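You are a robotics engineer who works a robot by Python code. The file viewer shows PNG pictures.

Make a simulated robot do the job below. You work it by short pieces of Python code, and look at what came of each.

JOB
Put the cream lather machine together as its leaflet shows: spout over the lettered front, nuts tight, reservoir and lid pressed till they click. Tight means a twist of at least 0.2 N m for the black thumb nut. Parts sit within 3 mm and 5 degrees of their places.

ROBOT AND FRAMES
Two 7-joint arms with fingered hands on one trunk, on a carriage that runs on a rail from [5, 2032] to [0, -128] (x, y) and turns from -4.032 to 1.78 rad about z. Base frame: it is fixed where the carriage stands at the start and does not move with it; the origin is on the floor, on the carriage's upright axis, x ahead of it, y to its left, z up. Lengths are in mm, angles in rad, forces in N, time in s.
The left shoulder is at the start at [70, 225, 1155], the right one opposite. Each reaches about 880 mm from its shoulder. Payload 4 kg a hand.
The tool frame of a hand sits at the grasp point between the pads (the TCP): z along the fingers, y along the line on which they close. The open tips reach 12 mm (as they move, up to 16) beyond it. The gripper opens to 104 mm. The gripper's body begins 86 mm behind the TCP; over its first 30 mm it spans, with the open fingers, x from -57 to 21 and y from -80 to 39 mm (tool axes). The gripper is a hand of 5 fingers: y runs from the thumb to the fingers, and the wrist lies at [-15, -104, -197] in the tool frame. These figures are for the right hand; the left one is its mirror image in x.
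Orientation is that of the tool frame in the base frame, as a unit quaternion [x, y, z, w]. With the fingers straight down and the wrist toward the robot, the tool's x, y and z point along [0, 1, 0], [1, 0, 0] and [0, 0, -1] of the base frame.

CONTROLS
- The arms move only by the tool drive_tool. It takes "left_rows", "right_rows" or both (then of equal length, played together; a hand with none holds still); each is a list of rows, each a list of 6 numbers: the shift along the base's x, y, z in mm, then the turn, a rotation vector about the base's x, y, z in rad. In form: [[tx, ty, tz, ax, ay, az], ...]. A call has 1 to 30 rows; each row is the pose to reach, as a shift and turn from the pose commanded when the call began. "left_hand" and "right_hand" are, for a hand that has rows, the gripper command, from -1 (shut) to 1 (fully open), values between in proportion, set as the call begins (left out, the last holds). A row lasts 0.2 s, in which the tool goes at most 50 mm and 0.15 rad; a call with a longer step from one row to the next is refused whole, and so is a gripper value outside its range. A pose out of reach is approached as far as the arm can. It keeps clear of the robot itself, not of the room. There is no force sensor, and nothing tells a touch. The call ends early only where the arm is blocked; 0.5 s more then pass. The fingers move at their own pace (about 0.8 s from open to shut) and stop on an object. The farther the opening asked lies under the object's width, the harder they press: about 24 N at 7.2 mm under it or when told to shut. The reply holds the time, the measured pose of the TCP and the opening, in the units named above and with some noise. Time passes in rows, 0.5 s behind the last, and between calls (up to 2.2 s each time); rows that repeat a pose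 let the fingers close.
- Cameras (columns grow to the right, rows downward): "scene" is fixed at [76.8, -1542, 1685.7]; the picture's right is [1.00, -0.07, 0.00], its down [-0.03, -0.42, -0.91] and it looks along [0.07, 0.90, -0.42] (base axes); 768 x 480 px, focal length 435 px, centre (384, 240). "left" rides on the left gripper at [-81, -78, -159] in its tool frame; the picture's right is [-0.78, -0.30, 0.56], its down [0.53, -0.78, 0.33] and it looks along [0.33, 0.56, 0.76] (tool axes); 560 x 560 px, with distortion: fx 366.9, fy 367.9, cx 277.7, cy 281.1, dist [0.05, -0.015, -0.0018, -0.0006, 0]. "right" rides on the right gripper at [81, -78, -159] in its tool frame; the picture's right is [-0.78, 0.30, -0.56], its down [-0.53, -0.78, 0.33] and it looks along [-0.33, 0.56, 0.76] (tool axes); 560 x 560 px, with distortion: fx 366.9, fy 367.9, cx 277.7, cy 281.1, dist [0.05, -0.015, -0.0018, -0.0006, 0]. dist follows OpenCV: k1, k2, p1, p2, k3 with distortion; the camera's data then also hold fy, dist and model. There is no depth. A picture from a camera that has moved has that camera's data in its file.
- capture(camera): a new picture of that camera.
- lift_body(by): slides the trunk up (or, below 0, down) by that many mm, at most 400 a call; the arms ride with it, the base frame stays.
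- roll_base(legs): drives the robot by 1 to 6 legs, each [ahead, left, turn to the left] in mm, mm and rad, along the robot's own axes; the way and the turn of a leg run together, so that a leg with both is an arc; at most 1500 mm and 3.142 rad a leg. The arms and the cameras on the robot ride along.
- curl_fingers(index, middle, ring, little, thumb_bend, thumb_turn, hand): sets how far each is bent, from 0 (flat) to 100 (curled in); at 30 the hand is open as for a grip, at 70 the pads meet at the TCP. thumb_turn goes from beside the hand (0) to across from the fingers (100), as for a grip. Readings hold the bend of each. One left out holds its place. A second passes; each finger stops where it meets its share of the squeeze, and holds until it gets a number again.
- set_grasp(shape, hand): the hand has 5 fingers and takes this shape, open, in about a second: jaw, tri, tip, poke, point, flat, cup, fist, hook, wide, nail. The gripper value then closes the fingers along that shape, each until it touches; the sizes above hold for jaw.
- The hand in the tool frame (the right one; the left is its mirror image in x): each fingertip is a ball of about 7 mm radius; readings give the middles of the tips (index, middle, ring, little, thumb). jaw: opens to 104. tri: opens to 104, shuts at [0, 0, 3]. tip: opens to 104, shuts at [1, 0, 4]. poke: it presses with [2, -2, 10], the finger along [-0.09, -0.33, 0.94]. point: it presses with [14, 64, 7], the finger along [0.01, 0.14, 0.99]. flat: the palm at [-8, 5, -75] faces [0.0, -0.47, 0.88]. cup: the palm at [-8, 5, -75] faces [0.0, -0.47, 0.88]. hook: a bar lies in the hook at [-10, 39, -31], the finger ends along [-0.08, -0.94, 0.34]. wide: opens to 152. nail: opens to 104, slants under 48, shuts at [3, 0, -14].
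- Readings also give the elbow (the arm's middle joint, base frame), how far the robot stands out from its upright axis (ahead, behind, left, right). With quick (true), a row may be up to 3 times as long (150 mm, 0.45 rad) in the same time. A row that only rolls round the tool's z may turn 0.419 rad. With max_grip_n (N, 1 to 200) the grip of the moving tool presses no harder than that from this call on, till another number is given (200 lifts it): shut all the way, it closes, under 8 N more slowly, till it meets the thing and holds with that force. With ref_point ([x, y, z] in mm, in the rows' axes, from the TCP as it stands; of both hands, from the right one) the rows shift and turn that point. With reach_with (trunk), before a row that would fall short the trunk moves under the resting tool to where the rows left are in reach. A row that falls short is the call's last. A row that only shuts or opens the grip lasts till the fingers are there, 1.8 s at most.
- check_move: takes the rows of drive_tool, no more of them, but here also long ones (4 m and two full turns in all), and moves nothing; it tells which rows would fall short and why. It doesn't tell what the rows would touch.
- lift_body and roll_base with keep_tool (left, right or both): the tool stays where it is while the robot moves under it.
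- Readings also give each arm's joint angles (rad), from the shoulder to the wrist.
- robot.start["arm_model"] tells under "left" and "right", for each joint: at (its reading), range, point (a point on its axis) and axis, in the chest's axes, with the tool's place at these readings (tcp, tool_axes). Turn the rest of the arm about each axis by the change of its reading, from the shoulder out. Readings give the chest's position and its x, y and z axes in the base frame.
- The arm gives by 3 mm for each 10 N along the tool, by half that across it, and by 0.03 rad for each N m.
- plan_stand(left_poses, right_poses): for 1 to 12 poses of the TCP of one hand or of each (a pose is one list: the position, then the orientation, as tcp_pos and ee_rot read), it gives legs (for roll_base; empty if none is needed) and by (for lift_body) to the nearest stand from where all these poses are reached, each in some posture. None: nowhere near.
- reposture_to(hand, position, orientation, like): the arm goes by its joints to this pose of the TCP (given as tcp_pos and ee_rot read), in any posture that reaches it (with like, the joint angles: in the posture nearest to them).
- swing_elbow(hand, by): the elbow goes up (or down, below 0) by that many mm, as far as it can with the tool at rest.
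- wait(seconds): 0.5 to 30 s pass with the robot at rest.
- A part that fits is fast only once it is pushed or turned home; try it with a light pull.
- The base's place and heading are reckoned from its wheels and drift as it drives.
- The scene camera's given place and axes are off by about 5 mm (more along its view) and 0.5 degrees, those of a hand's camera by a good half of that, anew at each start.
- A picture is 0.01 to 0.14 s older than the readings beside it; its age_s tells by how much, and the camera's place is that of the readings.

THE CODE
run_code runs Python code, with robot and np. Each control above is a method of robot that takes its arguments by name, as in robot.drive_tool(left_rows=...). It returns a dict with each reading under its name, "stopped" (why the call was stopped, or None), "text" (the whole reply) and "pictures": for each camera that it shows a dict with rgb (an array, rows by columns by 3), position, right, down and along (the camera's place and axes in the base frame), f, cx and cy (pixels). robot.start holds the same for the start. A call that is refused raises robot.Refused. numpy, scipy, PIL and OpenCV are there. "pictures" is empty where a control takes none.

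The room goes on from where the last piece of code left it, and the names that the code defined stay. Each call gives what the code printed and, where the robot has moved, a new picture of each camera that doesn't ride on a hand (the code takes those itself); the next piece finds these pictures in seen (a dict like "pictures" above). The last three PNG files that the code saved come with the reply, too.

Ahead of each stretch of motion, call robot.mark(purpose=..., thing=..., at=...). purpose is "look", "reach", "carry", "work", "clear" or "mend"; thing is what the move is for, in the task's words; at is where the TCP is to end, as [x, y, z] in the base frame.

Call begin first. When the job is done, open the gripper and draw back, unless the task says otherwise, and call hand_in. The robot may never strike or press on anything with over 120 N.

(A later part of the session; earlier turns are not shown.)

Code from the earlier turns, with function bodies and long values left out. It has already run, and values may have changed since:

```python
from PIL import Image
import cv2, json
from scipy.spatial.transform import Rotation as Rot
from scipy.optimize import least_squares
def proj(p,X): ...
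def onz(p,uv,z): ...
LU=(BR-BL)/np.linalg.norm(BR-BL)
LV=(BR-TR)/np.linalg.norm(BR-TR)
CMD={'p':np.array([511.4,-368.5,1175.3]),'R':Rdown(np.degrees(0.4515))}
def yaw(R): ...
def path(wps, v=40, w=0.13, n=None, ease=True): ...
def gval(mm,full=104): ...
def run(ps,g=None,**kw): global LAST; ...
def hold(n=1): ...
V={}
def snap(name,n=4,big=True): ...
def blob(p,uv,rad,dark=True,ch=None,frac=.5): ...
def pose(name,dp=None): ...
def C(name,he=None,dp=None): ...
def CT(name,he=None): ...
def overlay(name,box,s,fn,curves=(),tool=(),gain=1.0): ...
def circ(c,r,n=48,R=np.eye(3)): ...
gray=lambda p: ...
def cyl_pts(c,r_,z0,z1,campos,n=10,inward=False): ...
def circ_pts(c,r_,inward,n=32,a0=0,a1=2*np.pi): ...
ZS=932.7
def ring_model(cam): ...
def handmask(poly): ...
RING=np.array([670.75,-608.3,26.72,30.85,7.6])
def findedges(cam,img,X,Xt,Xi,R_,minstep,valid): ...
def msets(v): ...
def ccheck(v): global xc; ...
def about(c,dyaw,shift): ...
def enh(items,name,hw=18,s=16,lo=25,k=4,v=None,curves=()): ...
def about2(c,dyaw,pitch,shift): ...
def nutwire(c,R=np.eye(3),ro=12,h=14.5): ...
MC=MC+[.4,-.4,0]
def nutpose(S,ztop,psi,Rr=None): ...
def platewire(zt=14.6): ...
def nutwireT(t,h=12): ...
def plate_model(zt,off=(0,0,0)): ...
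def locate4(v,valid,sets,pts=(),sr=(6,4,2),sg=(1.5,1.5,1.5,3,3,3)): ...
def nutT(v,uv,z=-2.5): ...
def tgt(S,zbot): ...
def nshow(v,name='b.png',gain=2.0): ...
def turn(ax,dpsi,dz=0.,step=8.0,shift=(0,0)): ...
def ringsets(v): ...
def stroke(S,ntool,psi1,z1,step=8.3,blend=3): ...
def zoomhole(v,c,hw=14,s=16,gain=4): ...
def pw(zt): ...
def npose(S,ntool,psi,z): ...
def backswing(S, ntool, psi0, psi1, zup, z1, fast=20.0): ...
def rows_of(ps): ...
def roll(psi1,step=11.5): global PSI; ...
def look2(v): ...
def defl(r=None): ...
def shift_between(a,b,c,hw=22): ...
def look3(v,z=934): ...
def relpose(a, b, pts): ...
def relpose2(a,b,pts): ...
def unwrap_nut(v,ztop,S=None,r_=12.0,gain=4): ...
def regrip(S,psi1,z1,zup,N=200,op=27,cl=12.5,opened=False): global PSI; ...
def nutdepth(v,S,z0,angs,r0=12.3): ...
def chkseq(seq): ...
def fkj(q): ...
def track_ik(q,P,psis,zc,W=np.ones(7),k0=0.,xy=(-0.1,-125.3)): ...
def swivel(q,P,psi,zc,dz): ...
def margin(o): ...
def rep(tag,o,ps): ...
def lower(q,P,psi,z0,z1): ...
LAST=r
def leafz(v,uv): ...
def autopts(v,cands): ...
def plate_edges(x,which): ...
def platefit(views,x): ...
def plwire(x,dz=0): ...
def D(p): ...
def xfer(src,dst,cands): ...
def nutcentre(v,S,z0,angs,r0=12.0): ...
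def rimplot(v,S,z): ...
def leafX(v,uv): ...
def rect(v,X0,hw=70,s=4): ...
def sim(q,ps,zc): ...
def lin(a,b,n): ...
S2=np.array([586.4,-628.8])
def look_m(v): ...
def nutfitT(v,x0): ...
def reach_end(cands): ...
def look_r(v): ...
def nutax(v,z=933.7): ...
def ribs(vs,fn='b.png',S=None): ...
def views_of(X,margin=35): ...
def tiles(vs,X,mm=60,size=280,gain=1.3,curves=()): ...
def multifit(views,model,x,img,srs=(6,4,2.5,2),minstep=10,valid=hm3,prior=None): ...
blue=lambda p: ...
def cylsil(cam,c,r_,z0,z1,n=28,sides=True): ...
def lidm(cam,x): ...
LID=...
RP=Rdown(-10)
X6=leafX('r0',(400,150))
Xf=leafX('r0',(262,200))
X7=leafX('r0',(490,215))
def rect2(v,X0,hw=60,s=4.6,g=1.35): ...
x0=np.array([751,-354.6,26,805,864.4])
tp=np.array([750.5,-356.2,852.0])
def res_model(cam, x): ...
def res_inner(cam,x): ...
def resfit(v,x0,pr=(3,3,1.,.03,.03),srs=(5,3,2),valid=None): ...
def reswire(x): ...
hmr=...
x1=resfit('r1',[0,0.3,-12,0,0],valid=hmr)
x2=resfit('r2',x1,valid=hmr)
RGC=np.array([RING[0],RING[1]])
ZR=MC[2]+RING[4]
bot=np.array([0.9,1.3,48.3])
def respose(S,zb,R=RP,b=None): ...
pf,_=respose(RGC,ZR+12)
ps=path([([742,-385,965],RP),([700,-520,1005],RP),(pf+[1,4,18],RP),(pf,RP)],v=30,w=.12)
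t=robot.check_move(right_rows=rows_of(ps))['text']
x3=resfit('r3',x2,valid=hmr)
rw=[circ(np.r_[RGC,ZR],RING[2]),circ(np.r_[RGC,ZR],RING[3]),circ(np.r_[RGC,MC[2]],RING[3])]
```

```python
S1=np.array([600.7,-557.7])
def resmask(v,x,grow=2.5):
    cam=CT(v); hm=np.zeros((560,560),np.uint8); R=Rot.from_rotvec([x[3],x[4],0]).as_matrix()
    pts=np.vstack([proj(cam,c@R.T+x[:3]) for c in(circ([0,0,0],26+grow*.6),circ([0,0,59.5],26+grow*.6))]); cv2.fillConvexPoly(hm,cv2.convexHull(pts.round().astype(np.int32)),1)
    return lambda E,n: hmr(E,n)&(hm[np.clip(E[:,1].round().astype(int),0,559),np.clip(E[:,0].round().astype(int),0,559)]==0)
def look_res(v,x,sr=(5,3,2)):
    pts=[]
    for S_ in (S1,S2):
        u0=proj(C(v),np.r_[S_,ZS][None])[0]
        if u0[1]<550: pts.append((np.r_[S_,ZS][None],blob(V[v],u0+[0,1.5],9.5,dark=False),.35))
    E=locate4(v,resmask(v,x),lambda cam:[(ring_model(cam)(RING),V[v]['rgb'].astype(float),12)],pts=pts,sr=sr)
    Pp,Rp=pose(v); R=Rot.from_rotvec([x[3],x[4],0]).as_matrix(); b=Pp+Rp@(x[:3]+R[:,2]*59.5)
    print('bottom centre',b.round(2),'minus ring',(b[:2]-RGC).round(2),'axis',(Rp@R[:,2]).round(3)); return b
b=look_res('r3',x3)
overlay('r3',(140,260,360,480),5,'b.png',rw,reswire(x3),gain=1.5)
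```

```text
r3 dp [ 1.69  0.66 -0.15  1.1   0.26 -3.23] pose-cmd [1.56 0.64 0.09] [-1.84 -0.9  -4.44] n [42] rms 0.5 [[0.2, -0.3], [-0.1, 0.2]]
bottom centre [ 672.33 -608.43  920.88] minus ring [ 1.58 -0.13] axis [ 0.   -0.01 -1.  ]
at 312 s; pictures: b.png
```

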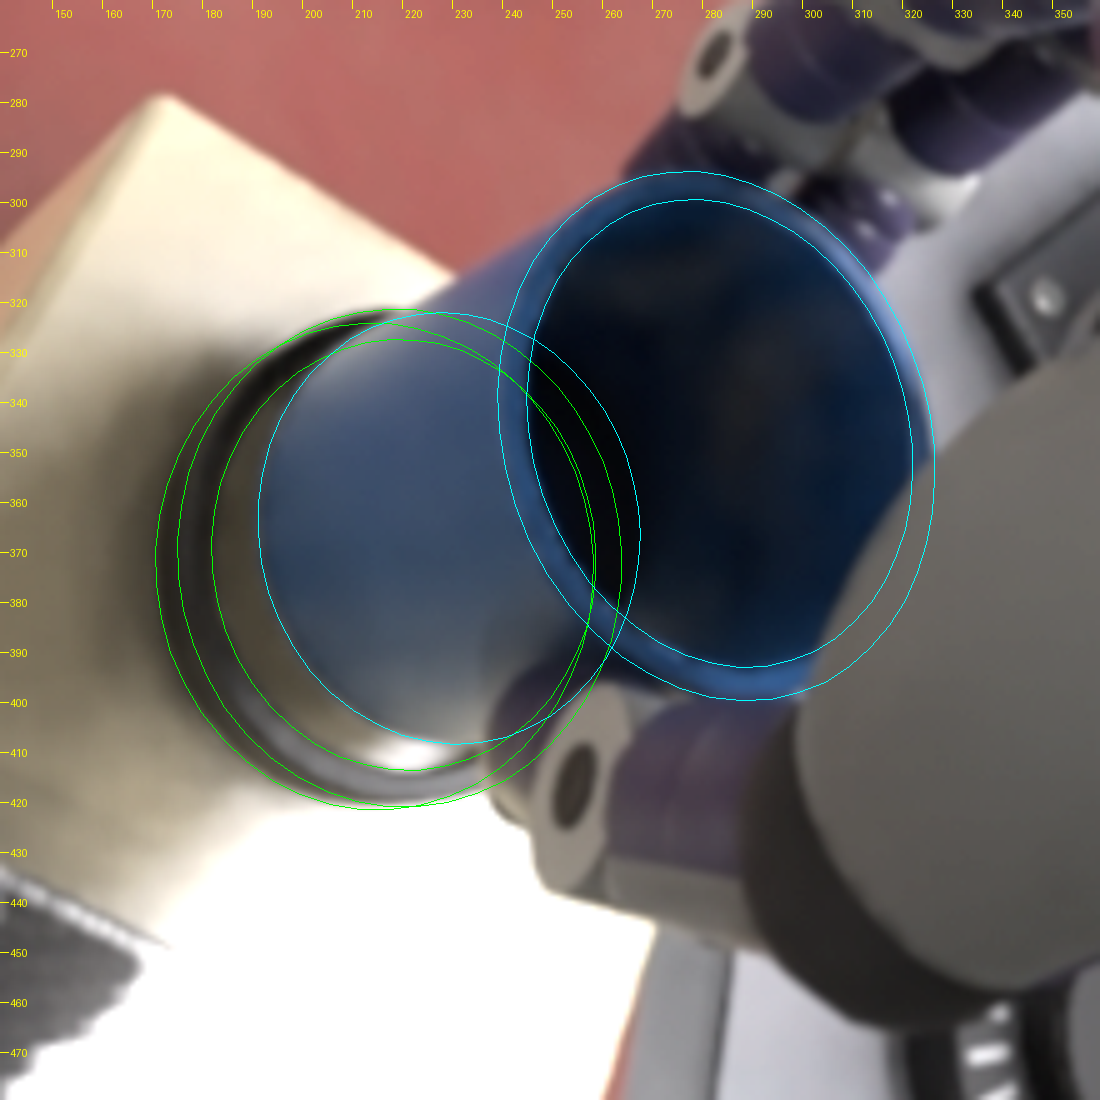

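```python
p0=CMD['p'].copy()
r=run([(p0+[-1.,-.15,-4.5],RP),(p0+[-1.35,-.2,-8.3],RP),(p0+[-1.35,-.2,-9.8],RP)])
snap('r4',12,False); x4=resfit('r4',x3,valid=hmr); b=look_res('r4',x4)
overlay('r4',(160,290,300,430),7.5,'b.png',rw,reswire(x4),gain=1.8)
overlay('r4',(160,290,300,430),7.5,'a.png',[],[],gain=2.2)
```

```text
t 313.2 stop None tcp [ 667.6 -609.9  960.4] err [-0.36 -0.74  0.  ] rot err mrad [-5.88 -2.32 -2.43] yaw -10.1 open 42.1
  tips [[9.0, 29.6, 4.0], [-9.0, 30.1, 3.5], [-25.7, -4.2, -65.3], [-36.2, -6.2, -69.4], [0.3, -28.3, 2.7]] q [0.831, 1.819, -1.283, 1.499, 1.445, -0.552, 0.524] elbow [265.0, -618.1, 1281.0] chest z 1235.2
r4 rim [ 0.24  1.76 -9.39] tilt deg [-0.2  -0.47] bottom [-0.25  1.97 50.1 ] sd [0.19 0.22 0.35 0.   0.  ] rms 0.29 [18, 12]
r4 dp [ 1.79  0.86 -0.43  1.77  0.65 -3.3 ] pose-cmd [ 1.64  0.57 -0.43] [-1.17 -0.5  -4.51] n [26] rms 0.57 [[0.4, -0.3], [-0.2, 0.4]]
bottom centre [ 671.52 -609.25  909.87] minus ring [ 0.77 -0.95] axis [ 0.   -0.01 -1.  ]
at 313 s; pictures: scene, b.png, a.png
```

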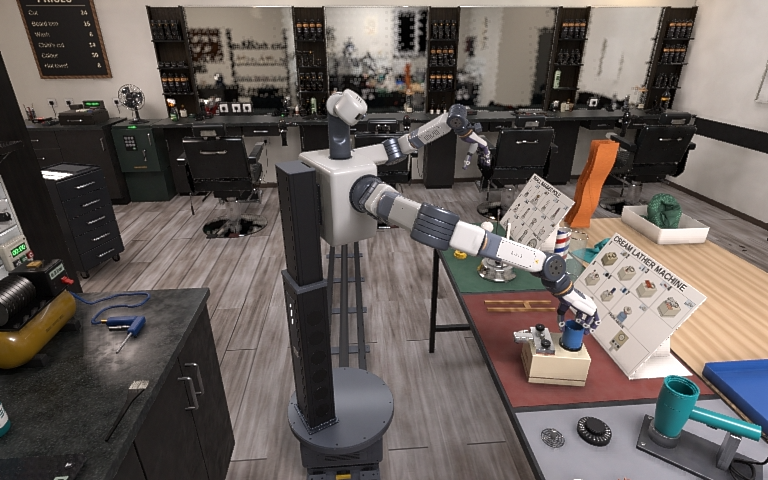

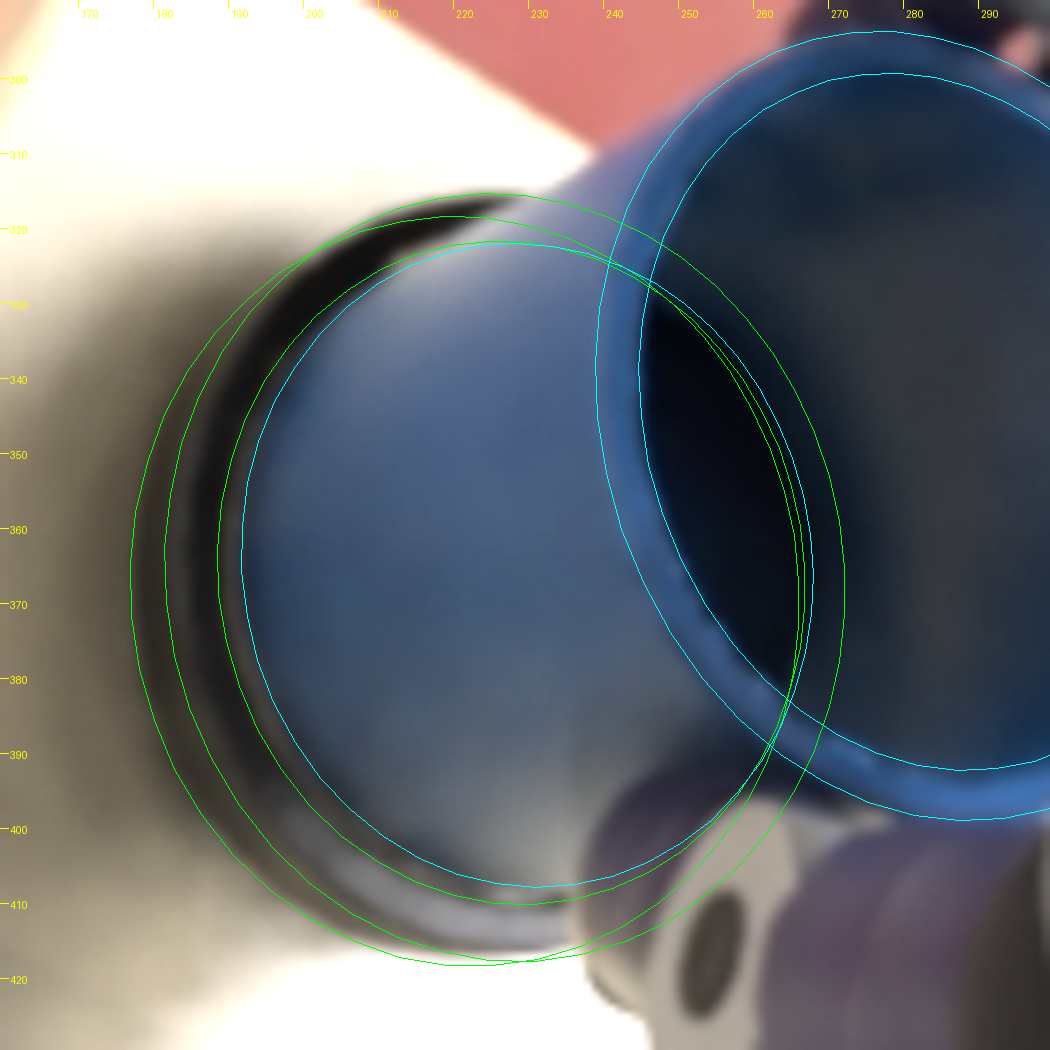

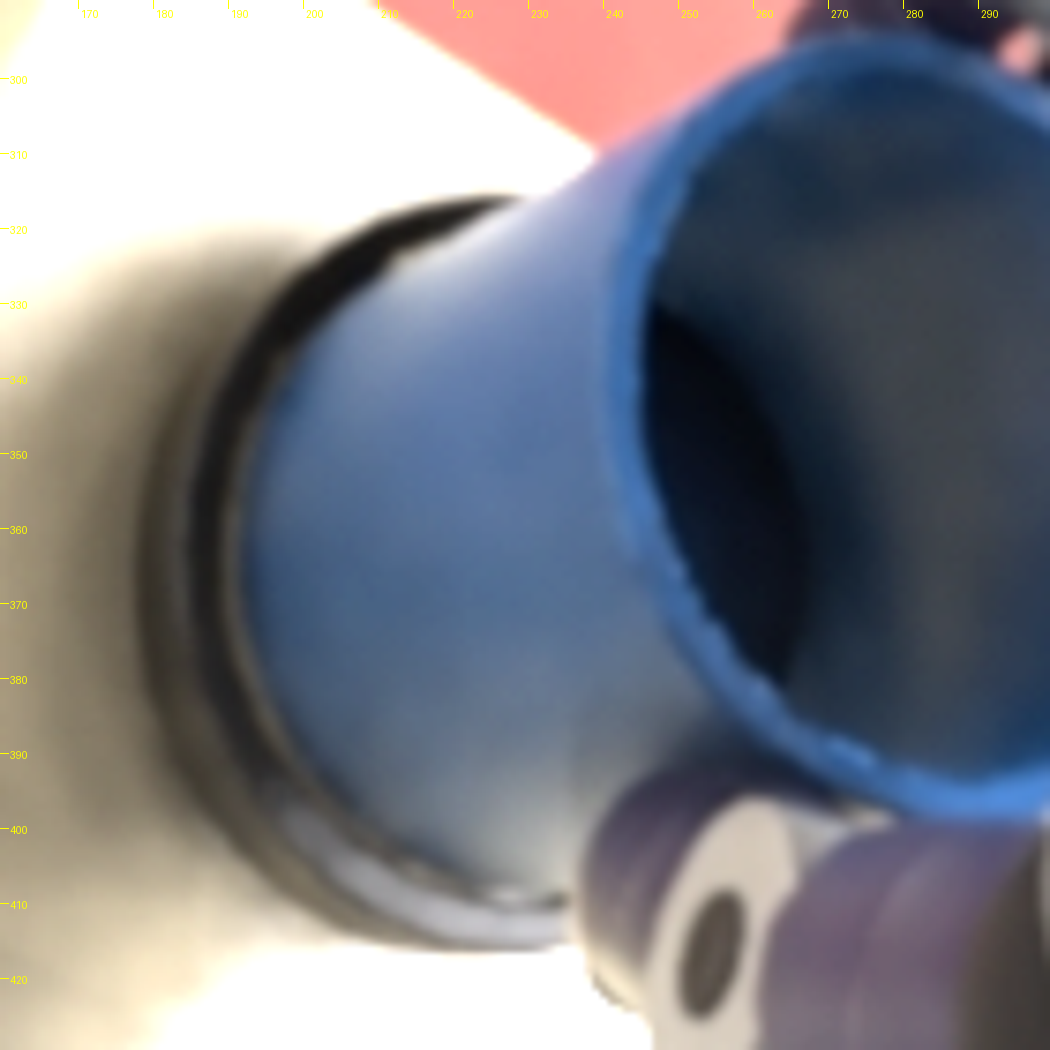

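```python
p0=CMD['p'].copy()
r=run([(p0+[-.25,.3,-2],RP),(p0+[-.25,.3,-4],RP),(p0+[-.25,.3,-6],RP)])
snap('r5',12,False); x5=resfit('r5',x3,valid=hmr); b=look_res('r5',x5)
overlay('r5',(160,290,300,430),7.5,'b.png',rw,reswire(x3),gain=1.8)
overlay('r5',(160,290,300,430),7.5,'a.png',[],[],gain=2.2)
```

```text
t 314.3 stop None tcp [ 667.7 -608.3  955. ] err [-0.01  0.56  0.6 ] rot err mrad [-5.88 -2.33 -3.97] yaw -10.2 open 42.3
  tips [[9.0, 29.6, 4.0], [-9.0, 30.1, 3.5], [-25.7, -4.2, -65.3], [-36.2, -6.2, -69.4], [0.3, -28.3, 2.7]] q [0.826, 1.813, -1.29, 1.496, 1.438, -0.541, 0.532] elbow [270.9, -616.1, 1280.0] chest z 1235.2
r5 rim [  0.86   1.67 -10.16] tilt deg [-0.81  1.04] bottom [ 1.94  2.51 49.32] sd [0.53 0.5  0.93 0.02 0.01] rms 0.37 [6, 11]
r5 dp [ 2.08  0.23 -0.22  1.48  1.88 -4.32] pose-cmd [2.07 0.45 0.02] [-1.47  0.72 -6.3 ] n [21] rms 0.45 [[0.4, -0.5], [-0.1, 0.4]]
bottom centre [ 672.57 -607.02  905.1 ] minus ring [1.82 1.28] axis [ 0.02  0.01 -1.  ]
at 314 s; pictures: scene, b.png, a.png
```

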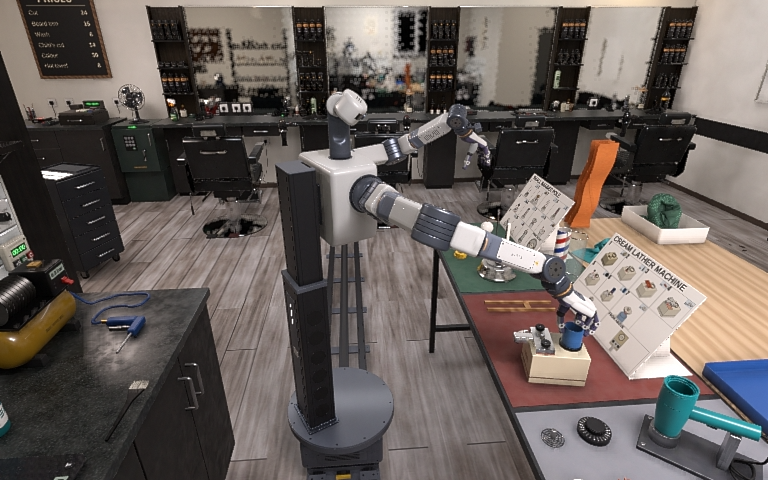

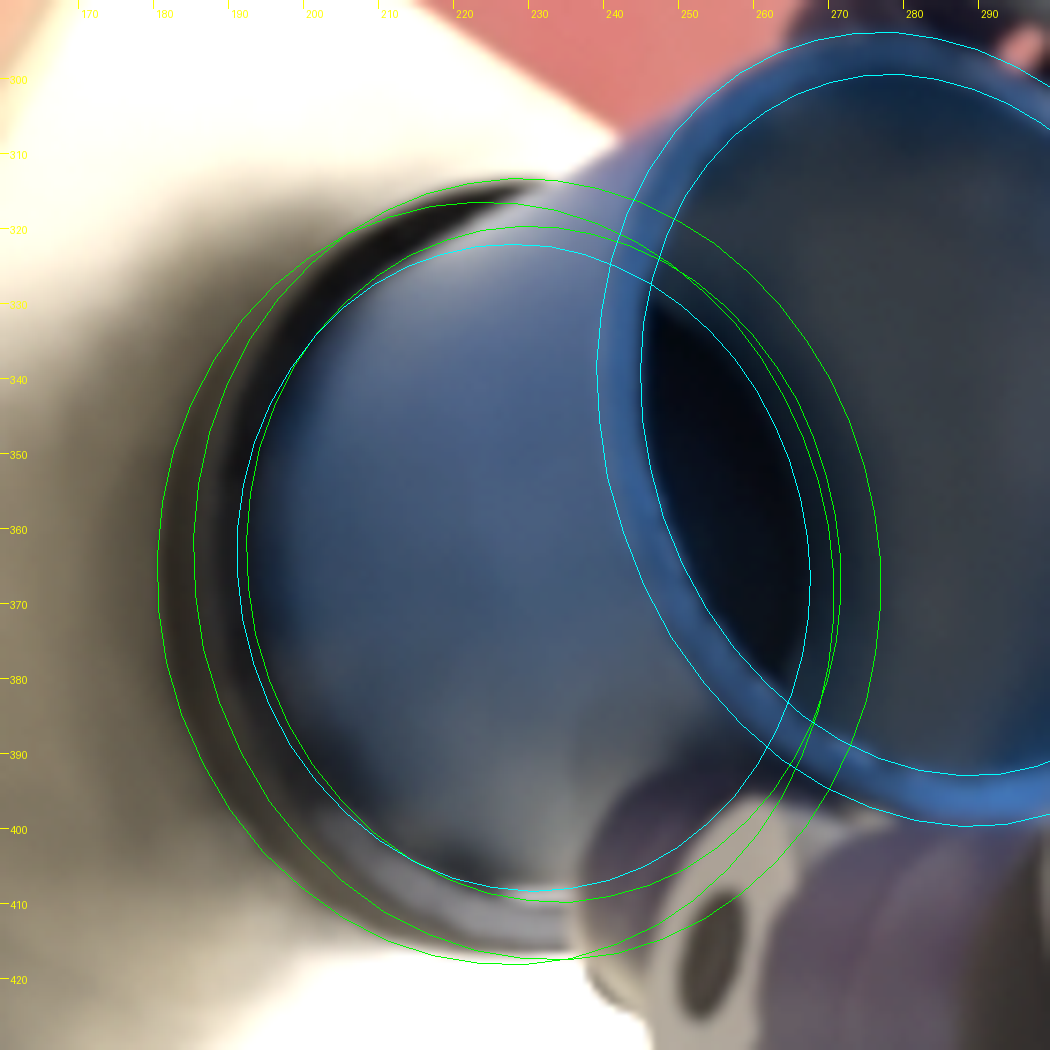

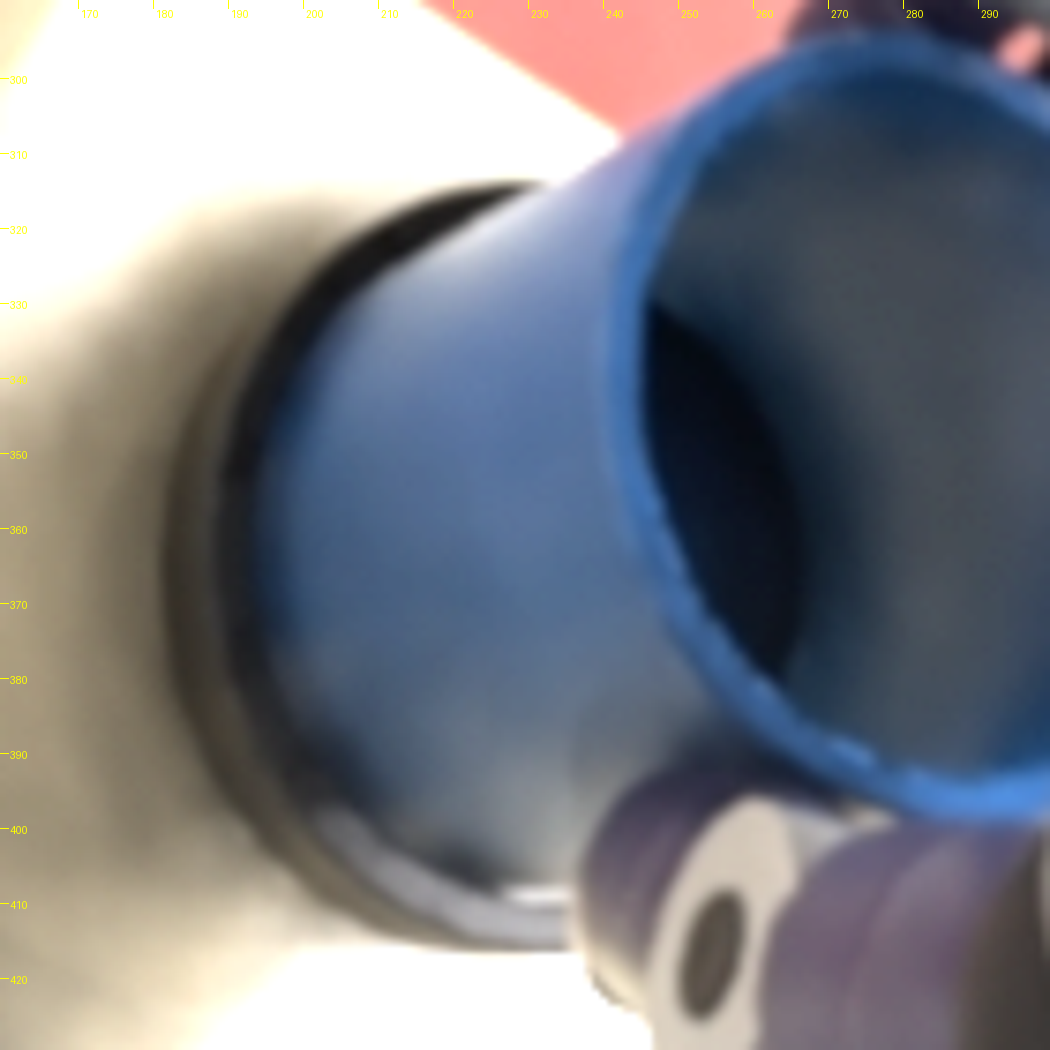

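```python
def rimfit(v,x0):
    cam=CT(v); x=np.array(x0[:3],float)
    m=lambda y:[np.concatenate(z) for z in zip(circ_pts(y,26,True,30,np.radians(60),np.radians(150)),)]
    for R_ in (6,3,2):
        DD=[]
        for mm,img,ms in((lambda y:circ_pts(y,26,True,40,np.radians(25),np.radians(175)),V[v]['rgb'].astype(float),14),(lambda y:circ_pts(y,23,False,64),V[v]['rgb'].astype(float),14)):
            X,Xt,Xi=mm(x); ok,E,n=findedges(cam,img,X,Xt,Xi,min(R_,2.5),ms,hmr); DD.append((mm,ok,E,n))
        f=lambda y:np.concatenate([((proj(cam,mm(y)[0])-E)*n).sum(1)[ok]/.4 for mm,ok,E,n in DD]+[(y-x0[:3])/np.array([1,1,3])])
        S=least_squares(f,x,loss='soft_l1'); x=S.x
    print(v,'rim in tool',x.round(2),[int(d[1].sum()) for d in DD]); return x
def studpose(v,ref):
    pts=[((105,487),932.7),((241,541),932.7),((170,512),931),((172,283),902.3),((103,420),918),((258,494),918),((30,232),820),((185,140),'L'),((158,160),'L'),((184,172),'L'),((248,238),'L'),((288,172),'L'),((158,30),'L'),((78,35),'L'),((348,80),'L'),((350,495),818),((440,495),815)]
    P_=[]
    for c,z in autopts('r3',pts):
        X=onz(C('r3'),np.array(c,float),z); u=proj(C(ref),X[None])[0]
        if 18<u[0]<542 and 18<u[1]<530: P_.append(((int(round(u[0])),int(round(u[1]))),z))
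    import io,contextlib
    with contextlib.redirect_stdout(io.StringIO()): d=relpose2(ref,v,P_)
    print(v,'hand moved from',ref,d.round(2)); return d
rim5=rimfit('r5',x3)
robot.mark(purpose="work",thing="press the blue reservoir home",at=[float(x) for x in CMD['p']+[0,0,-11]])
p0=CMD['p'].copy()
r=run([(p0+[0,0,-2.5],RP),(p0+[0,0,-5],RP),(p0+[0,0,-6.5],RP)])
snap('r6',8,False); rim6=rimfit('r6',rim5); studpose('r6','r5')
r=run([(p0+[0,0,-8.5],RP),(p0+[0,0,-10.5],RP)])
snap('r7',8,False); rim7=rimfit('r7',rim6); studpose('r7','r5')
overlay('r7',(160,270,350,430),5.5,'b.png',[],[circ(rim7,26),circ(rim7,23)],gain=1.8)
```

```text
r5 rim in tool [  0.61   1.12 -10.51] [8, 33]
t 315.3 stop None tcp [ 668.3 -607.2  952.7] err [0.59 1.66 4.8 ] rot err mrad [-5.09 -9.49 -2.43] yaw -10.1 open 42.2
  tips [[9.0, 29.6, 4.0], [-8.0, 30.2, 3.6], [-25.7, -4.2, -65.3], [-36.2, -6.2, -69.4], [-0.5, -29.2, 3.1]] q [0.82, 1.81, -1.299, 1.494, 1.429, -0.522, 0.543] elbow [268.6, -616.3, 1280.2] chest z 1234.2
r6 rim in tool [ -0.12   1.72 -10.08] [9, 29]
r6 hand moved from r5 [-0.45  0.2  -2.74 -0.63 -6.17  0.25]
t 316.0 stop None tcp [ 668.4 -606.8  952.2] err [0.69 2.06 8.3 ] rot err mrad [ -6.87 -13.6   -1.15] yaw -10.1 open 42.4
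  tips [[7.5, 29.8, 4.0], [-9.3, 29.2, 4.4], [-25.7, -4.2, -65.3], [-36.2, -6.2, -69.4], [-0.5, -29.2, 3.1]] q [0.819, 1.808, -1.3, 1.492, 1.426, -0.517, 0.546] elbow [270.1, -616.9, 1279.1] chest z 1235.8
r7 rim in tool [-0.85  1.94 -9.98] [9, 28]
r7 hand moved from r5 [-0.33  0.69 -3.14 -1.16 -8.89  1.07]
at 316 s; pictures: scene, b.png
```

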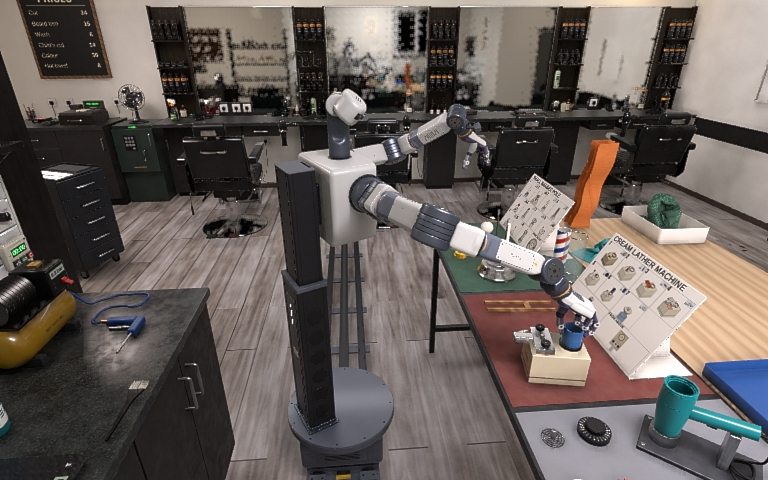

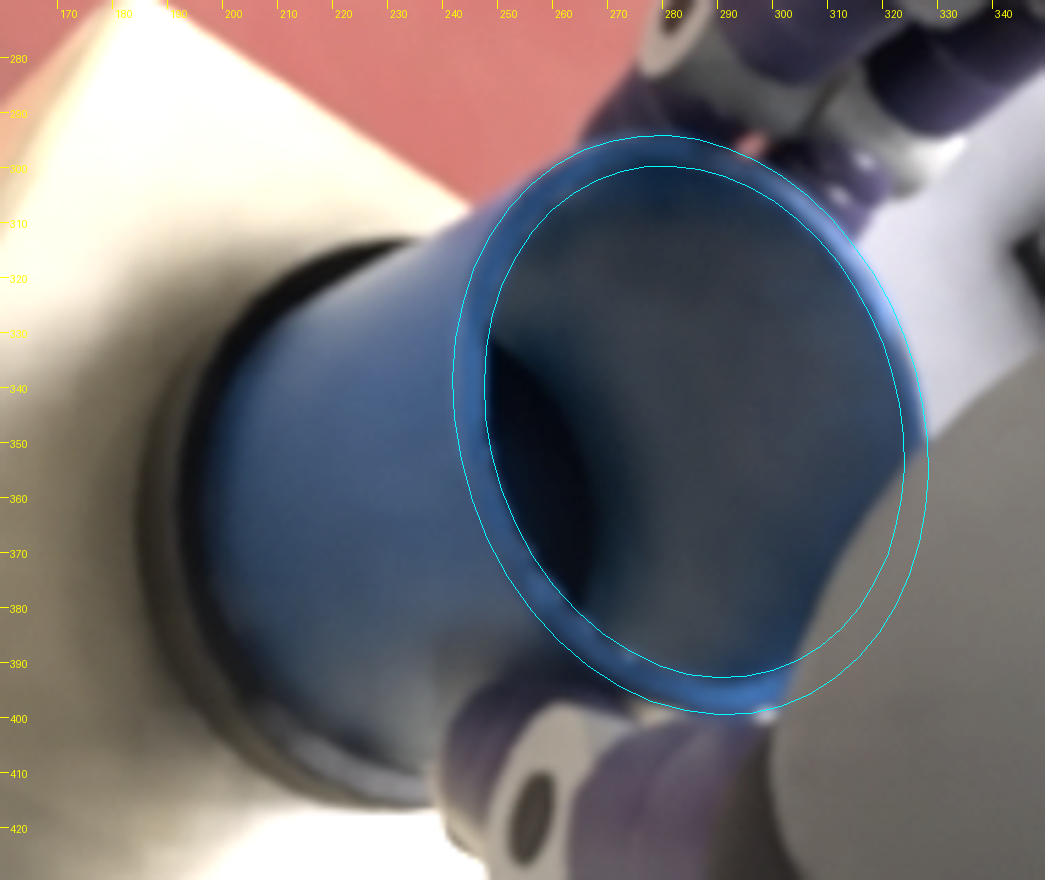

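```python
r=run([(p0+[0,0,-12.5],RP),(p0+[0,0,-14.5],RP)])
snap('r8',8,False); rim8=rimfit('r8',rim7); d8=studpose('r8','r5')
overlay('r8',(160,270,350,430),5.5,'b.png',[],[circ(rim8,26),circ(rim8,23)],gain=1.8)
```

```text
t 316.7 stop None tcp [ 667.9 -608.3  950.5] err [ 0.19  0.56 10.6 ] rot err mrad [ -7.12 -16.42  -1.15] yaw -10.1 open 43.0
  tips [[7.5, 29.8, 4.0], [-9.3, 29.2, 4.4], [-25.7, -4.2, -65.3], [-36.2, -6.2, -69.4], [-0.5, -29.2, 3.1]] q [0.817, 1.805, -1.302, 1.489, 1.424, -0.511, 0.548] elbow [271.0, -618.2, 1280.5] chest z 1234.6
r8 rim in tool [ -0.88   2.11 -10.29] [8, 26]
r8 hand moved from r5 [ -0.29   0.48  -3.92  -2.1  -11.91   0.7 ]
at 317 s; pictures: scene, b.png
```

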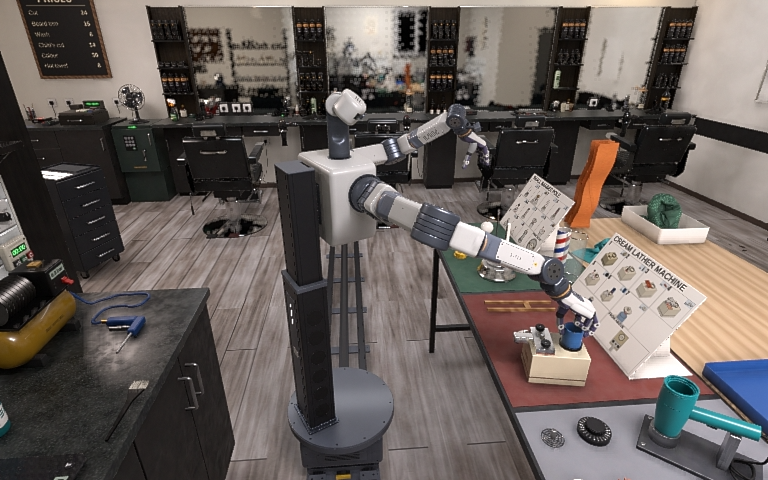

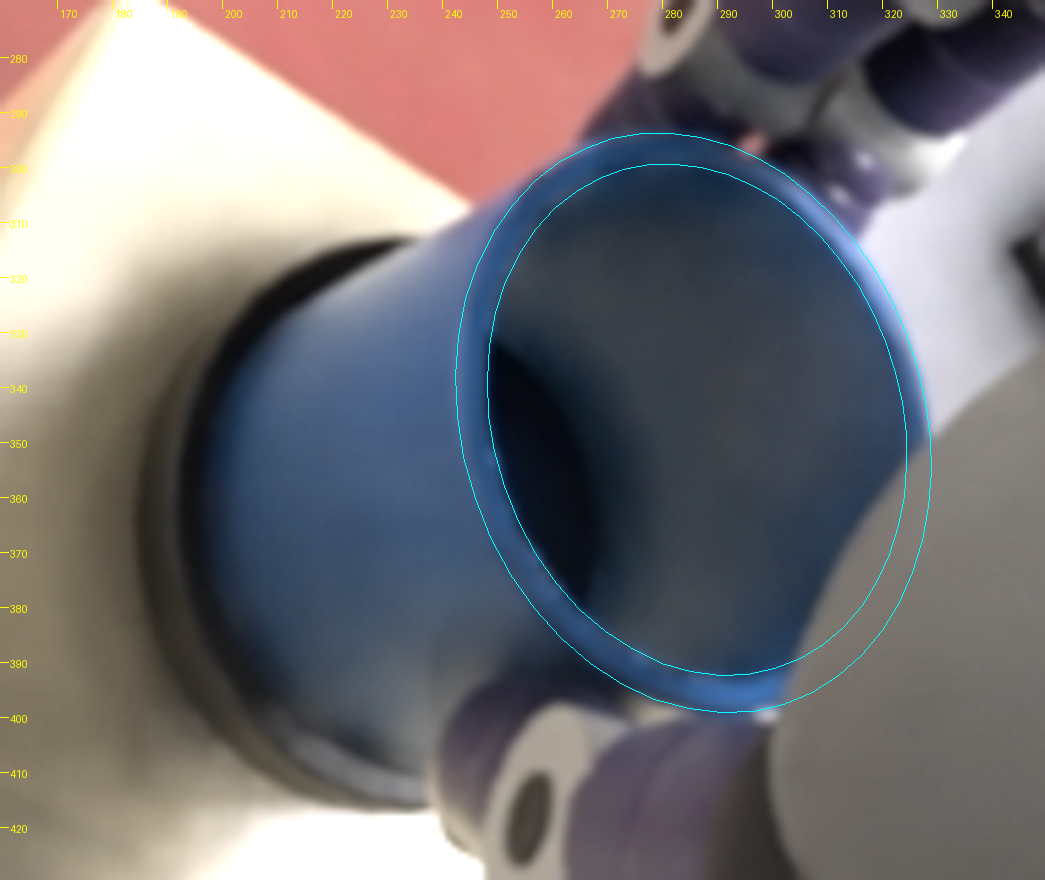

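```python
robot.mark(purpose="work",thing="light pull on the blue reservoir",at=[float(x) for x in p0+[0,0,0.]])
r=run([(p0+[0,0,-9],RP),(p0+[0,0,-4],RP),(p0+[0,0,-1.5],RP),(p0+[0,0,0],RP)])
snap('r9',12,False); rim9=rimfit('r9',rim6); d9=studpose('r9','r5')
a=np.clip(V['r5']['rgb'][290:430,160:300]*2.,0,255).astype(np.uint8); b_=np.clip(V['r9']['rgb'][290:430,160:300]*2.,0,255).astype(np.uint8)
Image.fromarray(np.hstack([a,b_])).resize((1120,560),Image.BICUBIC).save('b.png')
```

```text
t 318.0 stop None tcp [ 668.  -609.1  952.4] err [ 0.29 -0.24 -2.  ] rot err mrad [-5.88 -2.32  0.38] yaw -10.0 open 42.1
  tips [[8.6, 29.5, 3.7], [-9.3, 29.2, 4.4], [-25.7, -4.2, -65.3], [-36.2, -6.2, -69.4], [0.5, -29.9, 3.8]] q [0.819, 1.815, -1.29, 1.497, 1.438, -0.534, 0.532] elbow [272.4, -617.6, 1281.3] chest z 1235.9
r9 rim in tool [ 0.55  1.14 -9.98] [9, 32]
r9 hand moved from r5 [-0.37 -0.35 -2.1  -0.4   1.62  3.16]
at 318 s; pictures: scene, b.png
```

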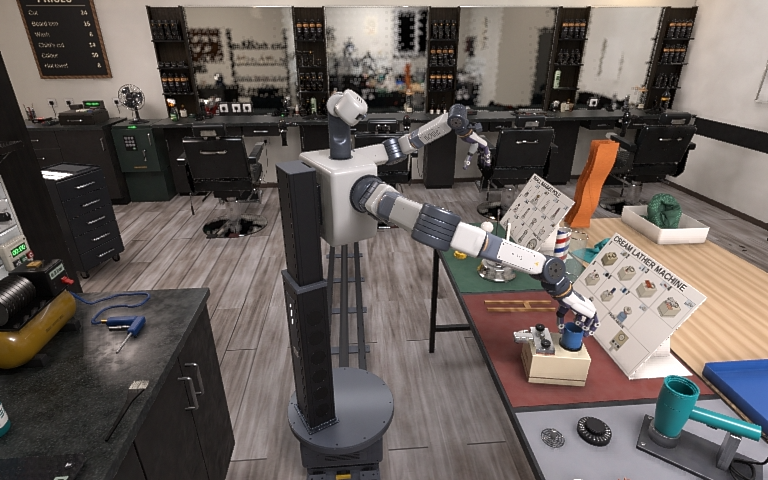

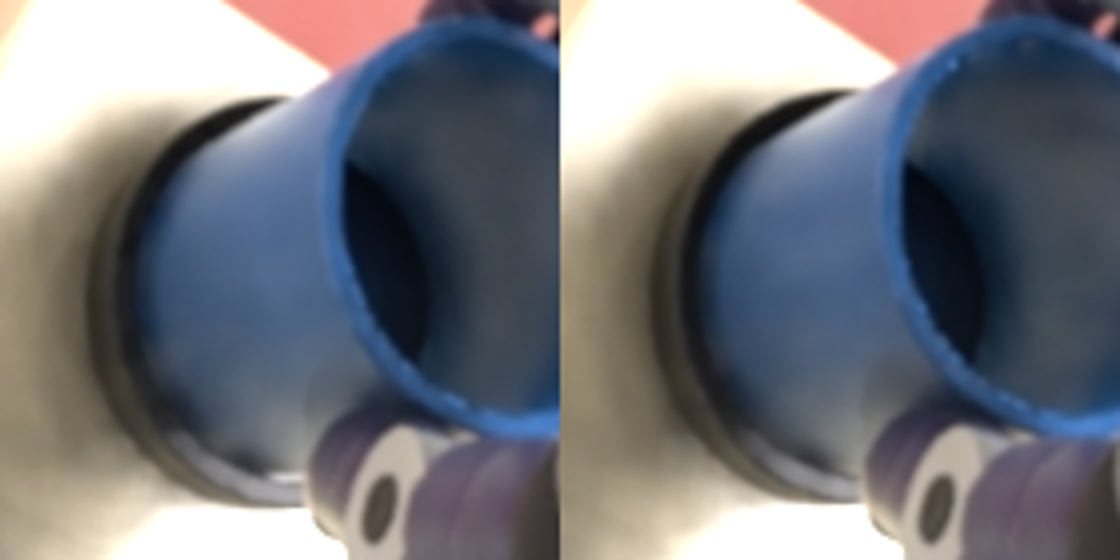

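```python
p0=CMD['p'].copy()
robot.mark(purpose="clear",thing="blue reservoir",at=[float(x) for x in p0+[0,0,32]])
r=run([(p0+[0,0,-1],RP),(p0+[0,0,1],RP),(p0+[0,0,10],RP),(p0+[0,0,23],RP),(p0+[0,0,32],RP)],g=gval(62))
snap('r10',16,True)
b=look_res('r10',np.array([0.5,1.3,24,0,0]))
x10=resfit('r10',[0.5,1.3,24,0,0],pr=(3,3,3,.03,.03),valid=hmr)
Pp,Rp=pose('r10'); print('rim world',Pp+Rp@x10[:3])
overlay('r10',(140,260,360,480),5,'b.png',rw+[circ(np.r_[RGC,962.3],26),circ(np.r_[RGC,962.3],23)],[],gain=1.5)
```

```text
t 319.6 stop None tcp [ 668.7 -607.5  987.7] err [0.99 1.36 1.3 ] rot err mrad [-5.88 -2.32 -2.43] yaw -10.1 open 62.2
  tips [[8.6, 37.8, 4.5], [-8.9, 38.1, 3.7], [-24.9, -8.2, -55.3], [-36.7, -7.9, -63.1], [0.3, -38.6, 3.4]] q [0.939, 1.836, -1.304, 1.517, 1.443, -0.634, 0.492] elbow [259.9, -619.8, 1285.5] chest z 1239.7
r10 dp [ 0.67 -0.02  0.06  1.56  0.88 -2.55] pose-cmd [1.07 0.53 0.58] [-1.38 -0.27 -3.76] n [26] rms 0.42 [[0.4, -0.3], [-0.1, 0.3]]
bottom centre [ 670.17 -608.19  903.48] minus ring [-0.58  0.11] axis [ 0. -0. -1.]
r10 rim [ 1.04  1.24 23.  ] tilt deg [0.65 0.24] bottom [ 1.28  0.56 82.49] sd [0.24 0.2  0.52 0.01 0.01] rms 0.25 [30, 45]
rim world [ 670.19 -607.56  963.98]
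at 320 s; pictures: scene, a.png, b.png
```

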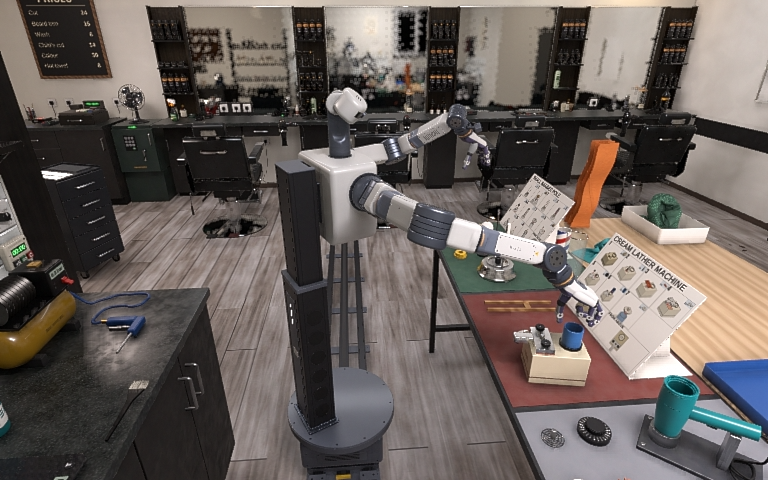

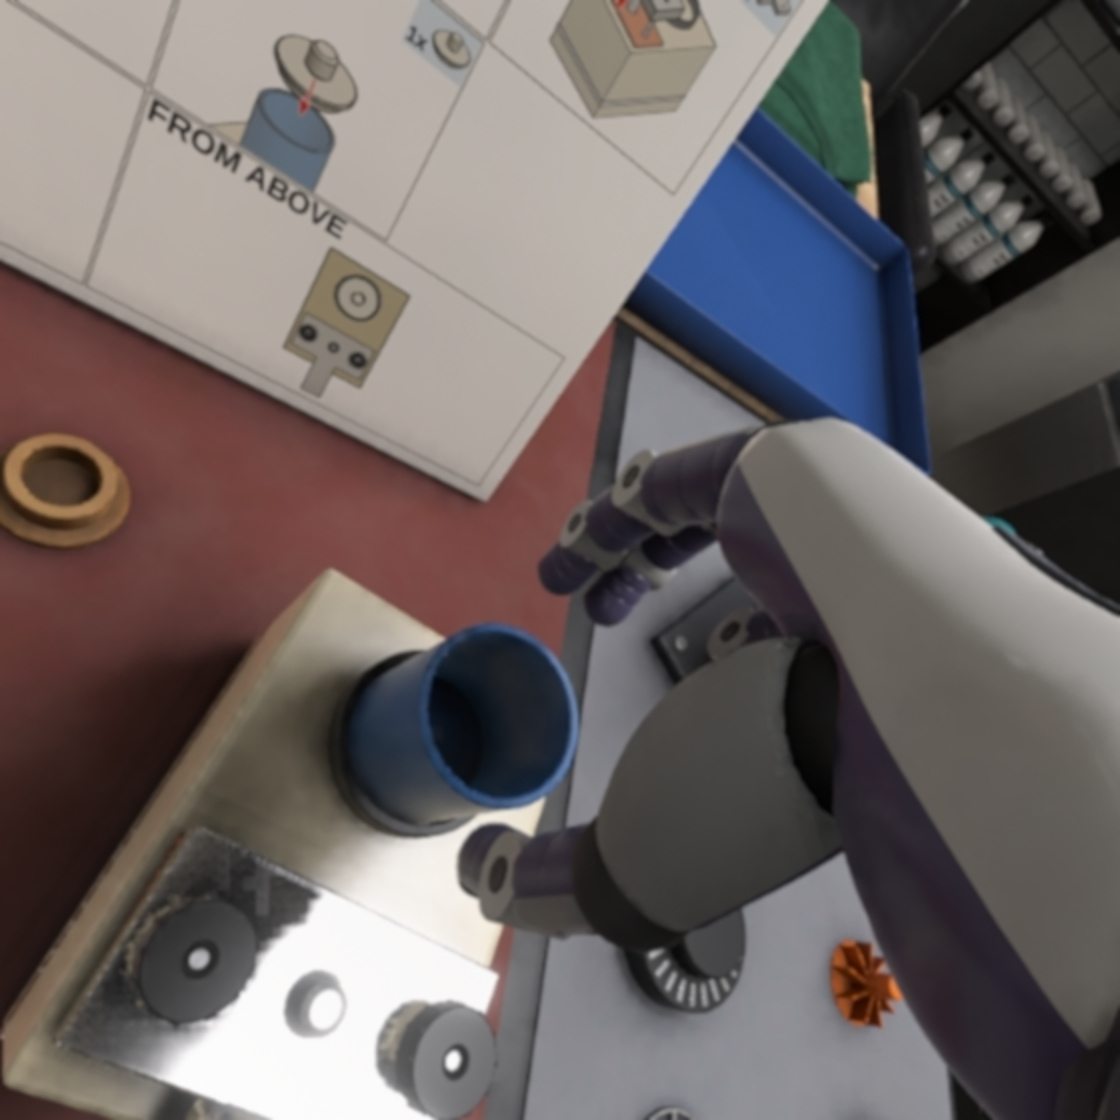

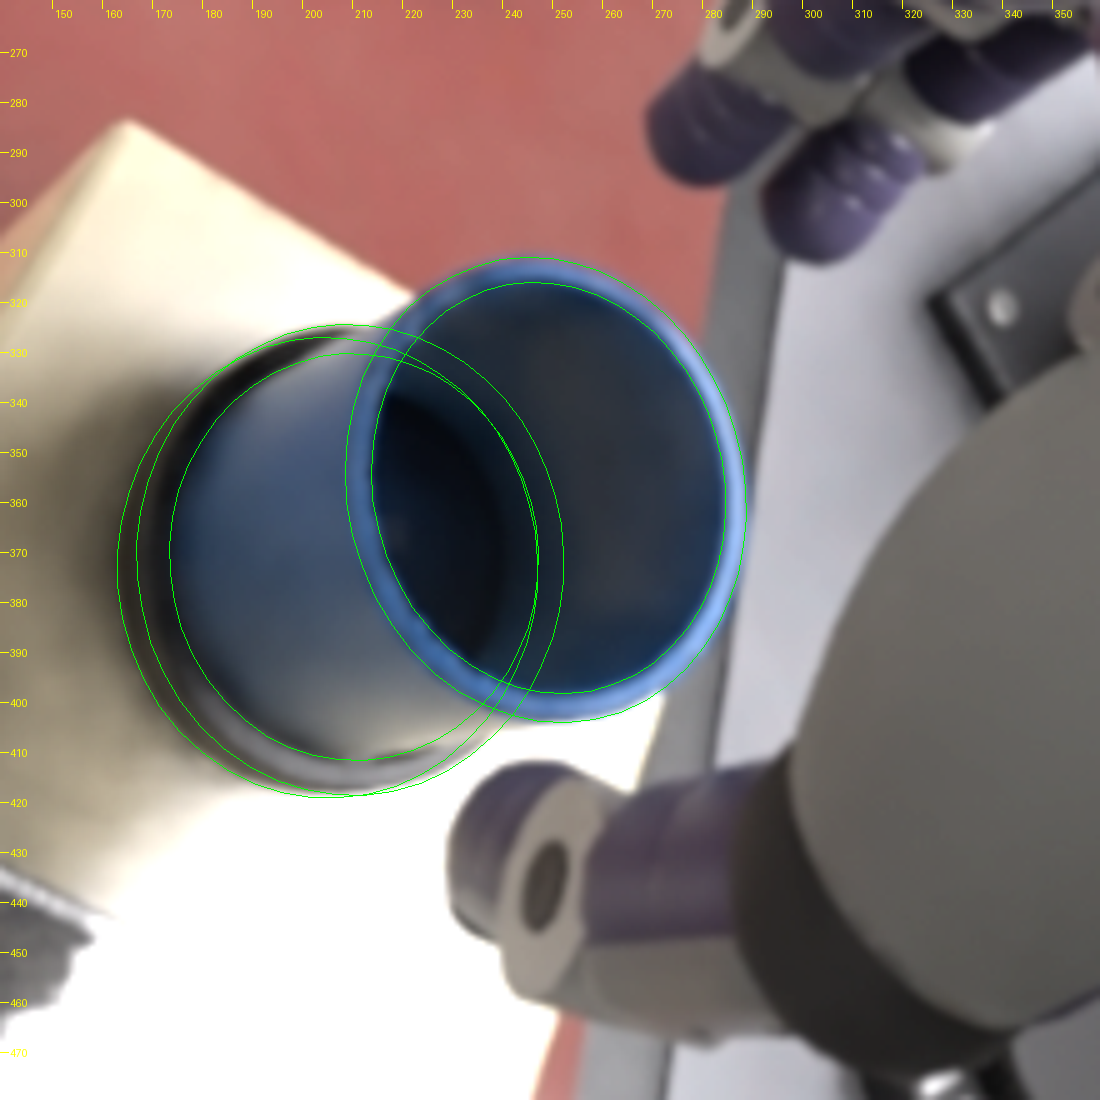

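```python
KN=np.array([617.9,-441.9,829.5])
tp=KN-RP@np.array([0,0.3,-5.0]); print(tp)
ps=path([([660,-570,992],RP),([626,-465,935],RP),(tp+[0,0,52],RP),(tp+[0,0,25],RP)],v=30,w=.12)
o=sim(np.array(LAST['right_joint angles']),[(CMD['p'],-10.)]+[(p,yaw(R)) for p,R in ps],1238); rep('trip',o,np.arange(len(o))+0.)
t=robot.check_move(right_rows=rows_of(ps))['text']; assert 'every row' in t,t
print(np.array([p for p,_ in ps]).round())
robot.mark(purpose="reach",thing="white lid by its knob",at=[float(x) for x in tp])
r=run(ps,g=gval(30))
snap('l0',12,True)
cv_=[circ([LID[0],LID[1],LID[3]],LID[2]),circ([LID[0],LID[1],LID[3]-3],LID[2]),circ([LID[0],LID[1],LID[3]],9),circ([LID[0],LID[1],829.5],9)]
overlay('l0',(180,290,320,430),7.5,'b.png',cv_,[],gain=1.0)
```

```text
[ 617.6  -441.85  824.5 ]
trip end [   0.84    1.62   -1.49    1.87    0.55   -0.71    1.52 1236.95] min|q6| 0.64 limit at None elbow z 1237.0 1288.0 max dq/dpsi 7.2
[[ 665. -595.  990.]
 [ 660. -569.  992.]
 [ 653. -543.  988.]
 [ 645. -519.  978.]
 [ 638. -497.  965.]
 [ 630. -477.  948.]
 [ 624. -460.  928.]
 [ 620. -448.  905.]
 [ 618. -442.  879.]
 [ 618. -442.  859.]
 [ 618. -442.  850.]]
t 322.2 stop None tcp [ 618.2 -441.4  848.8] err [ 0.6   0.45 -0.7 ] rot err mrad [-3.06 -2.57 -2.43] yaw -10.1 open 30.1
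  tips [[9.4, 22.1, 4.7], [-8.9, 22.2, 4.0], [-25.4, -7.3, -56.0], [-36.3, -8.2, -61.5], [-0.1, -23.4, 3.0]] q [0.796, 1.616, -1.45, 1.873, 0.538, -0.719, 1.541] elbow [315.3, -602.1, 1238.5] chest z 1239.7
at 322 s; pictures: scene, a.png, b.png
```

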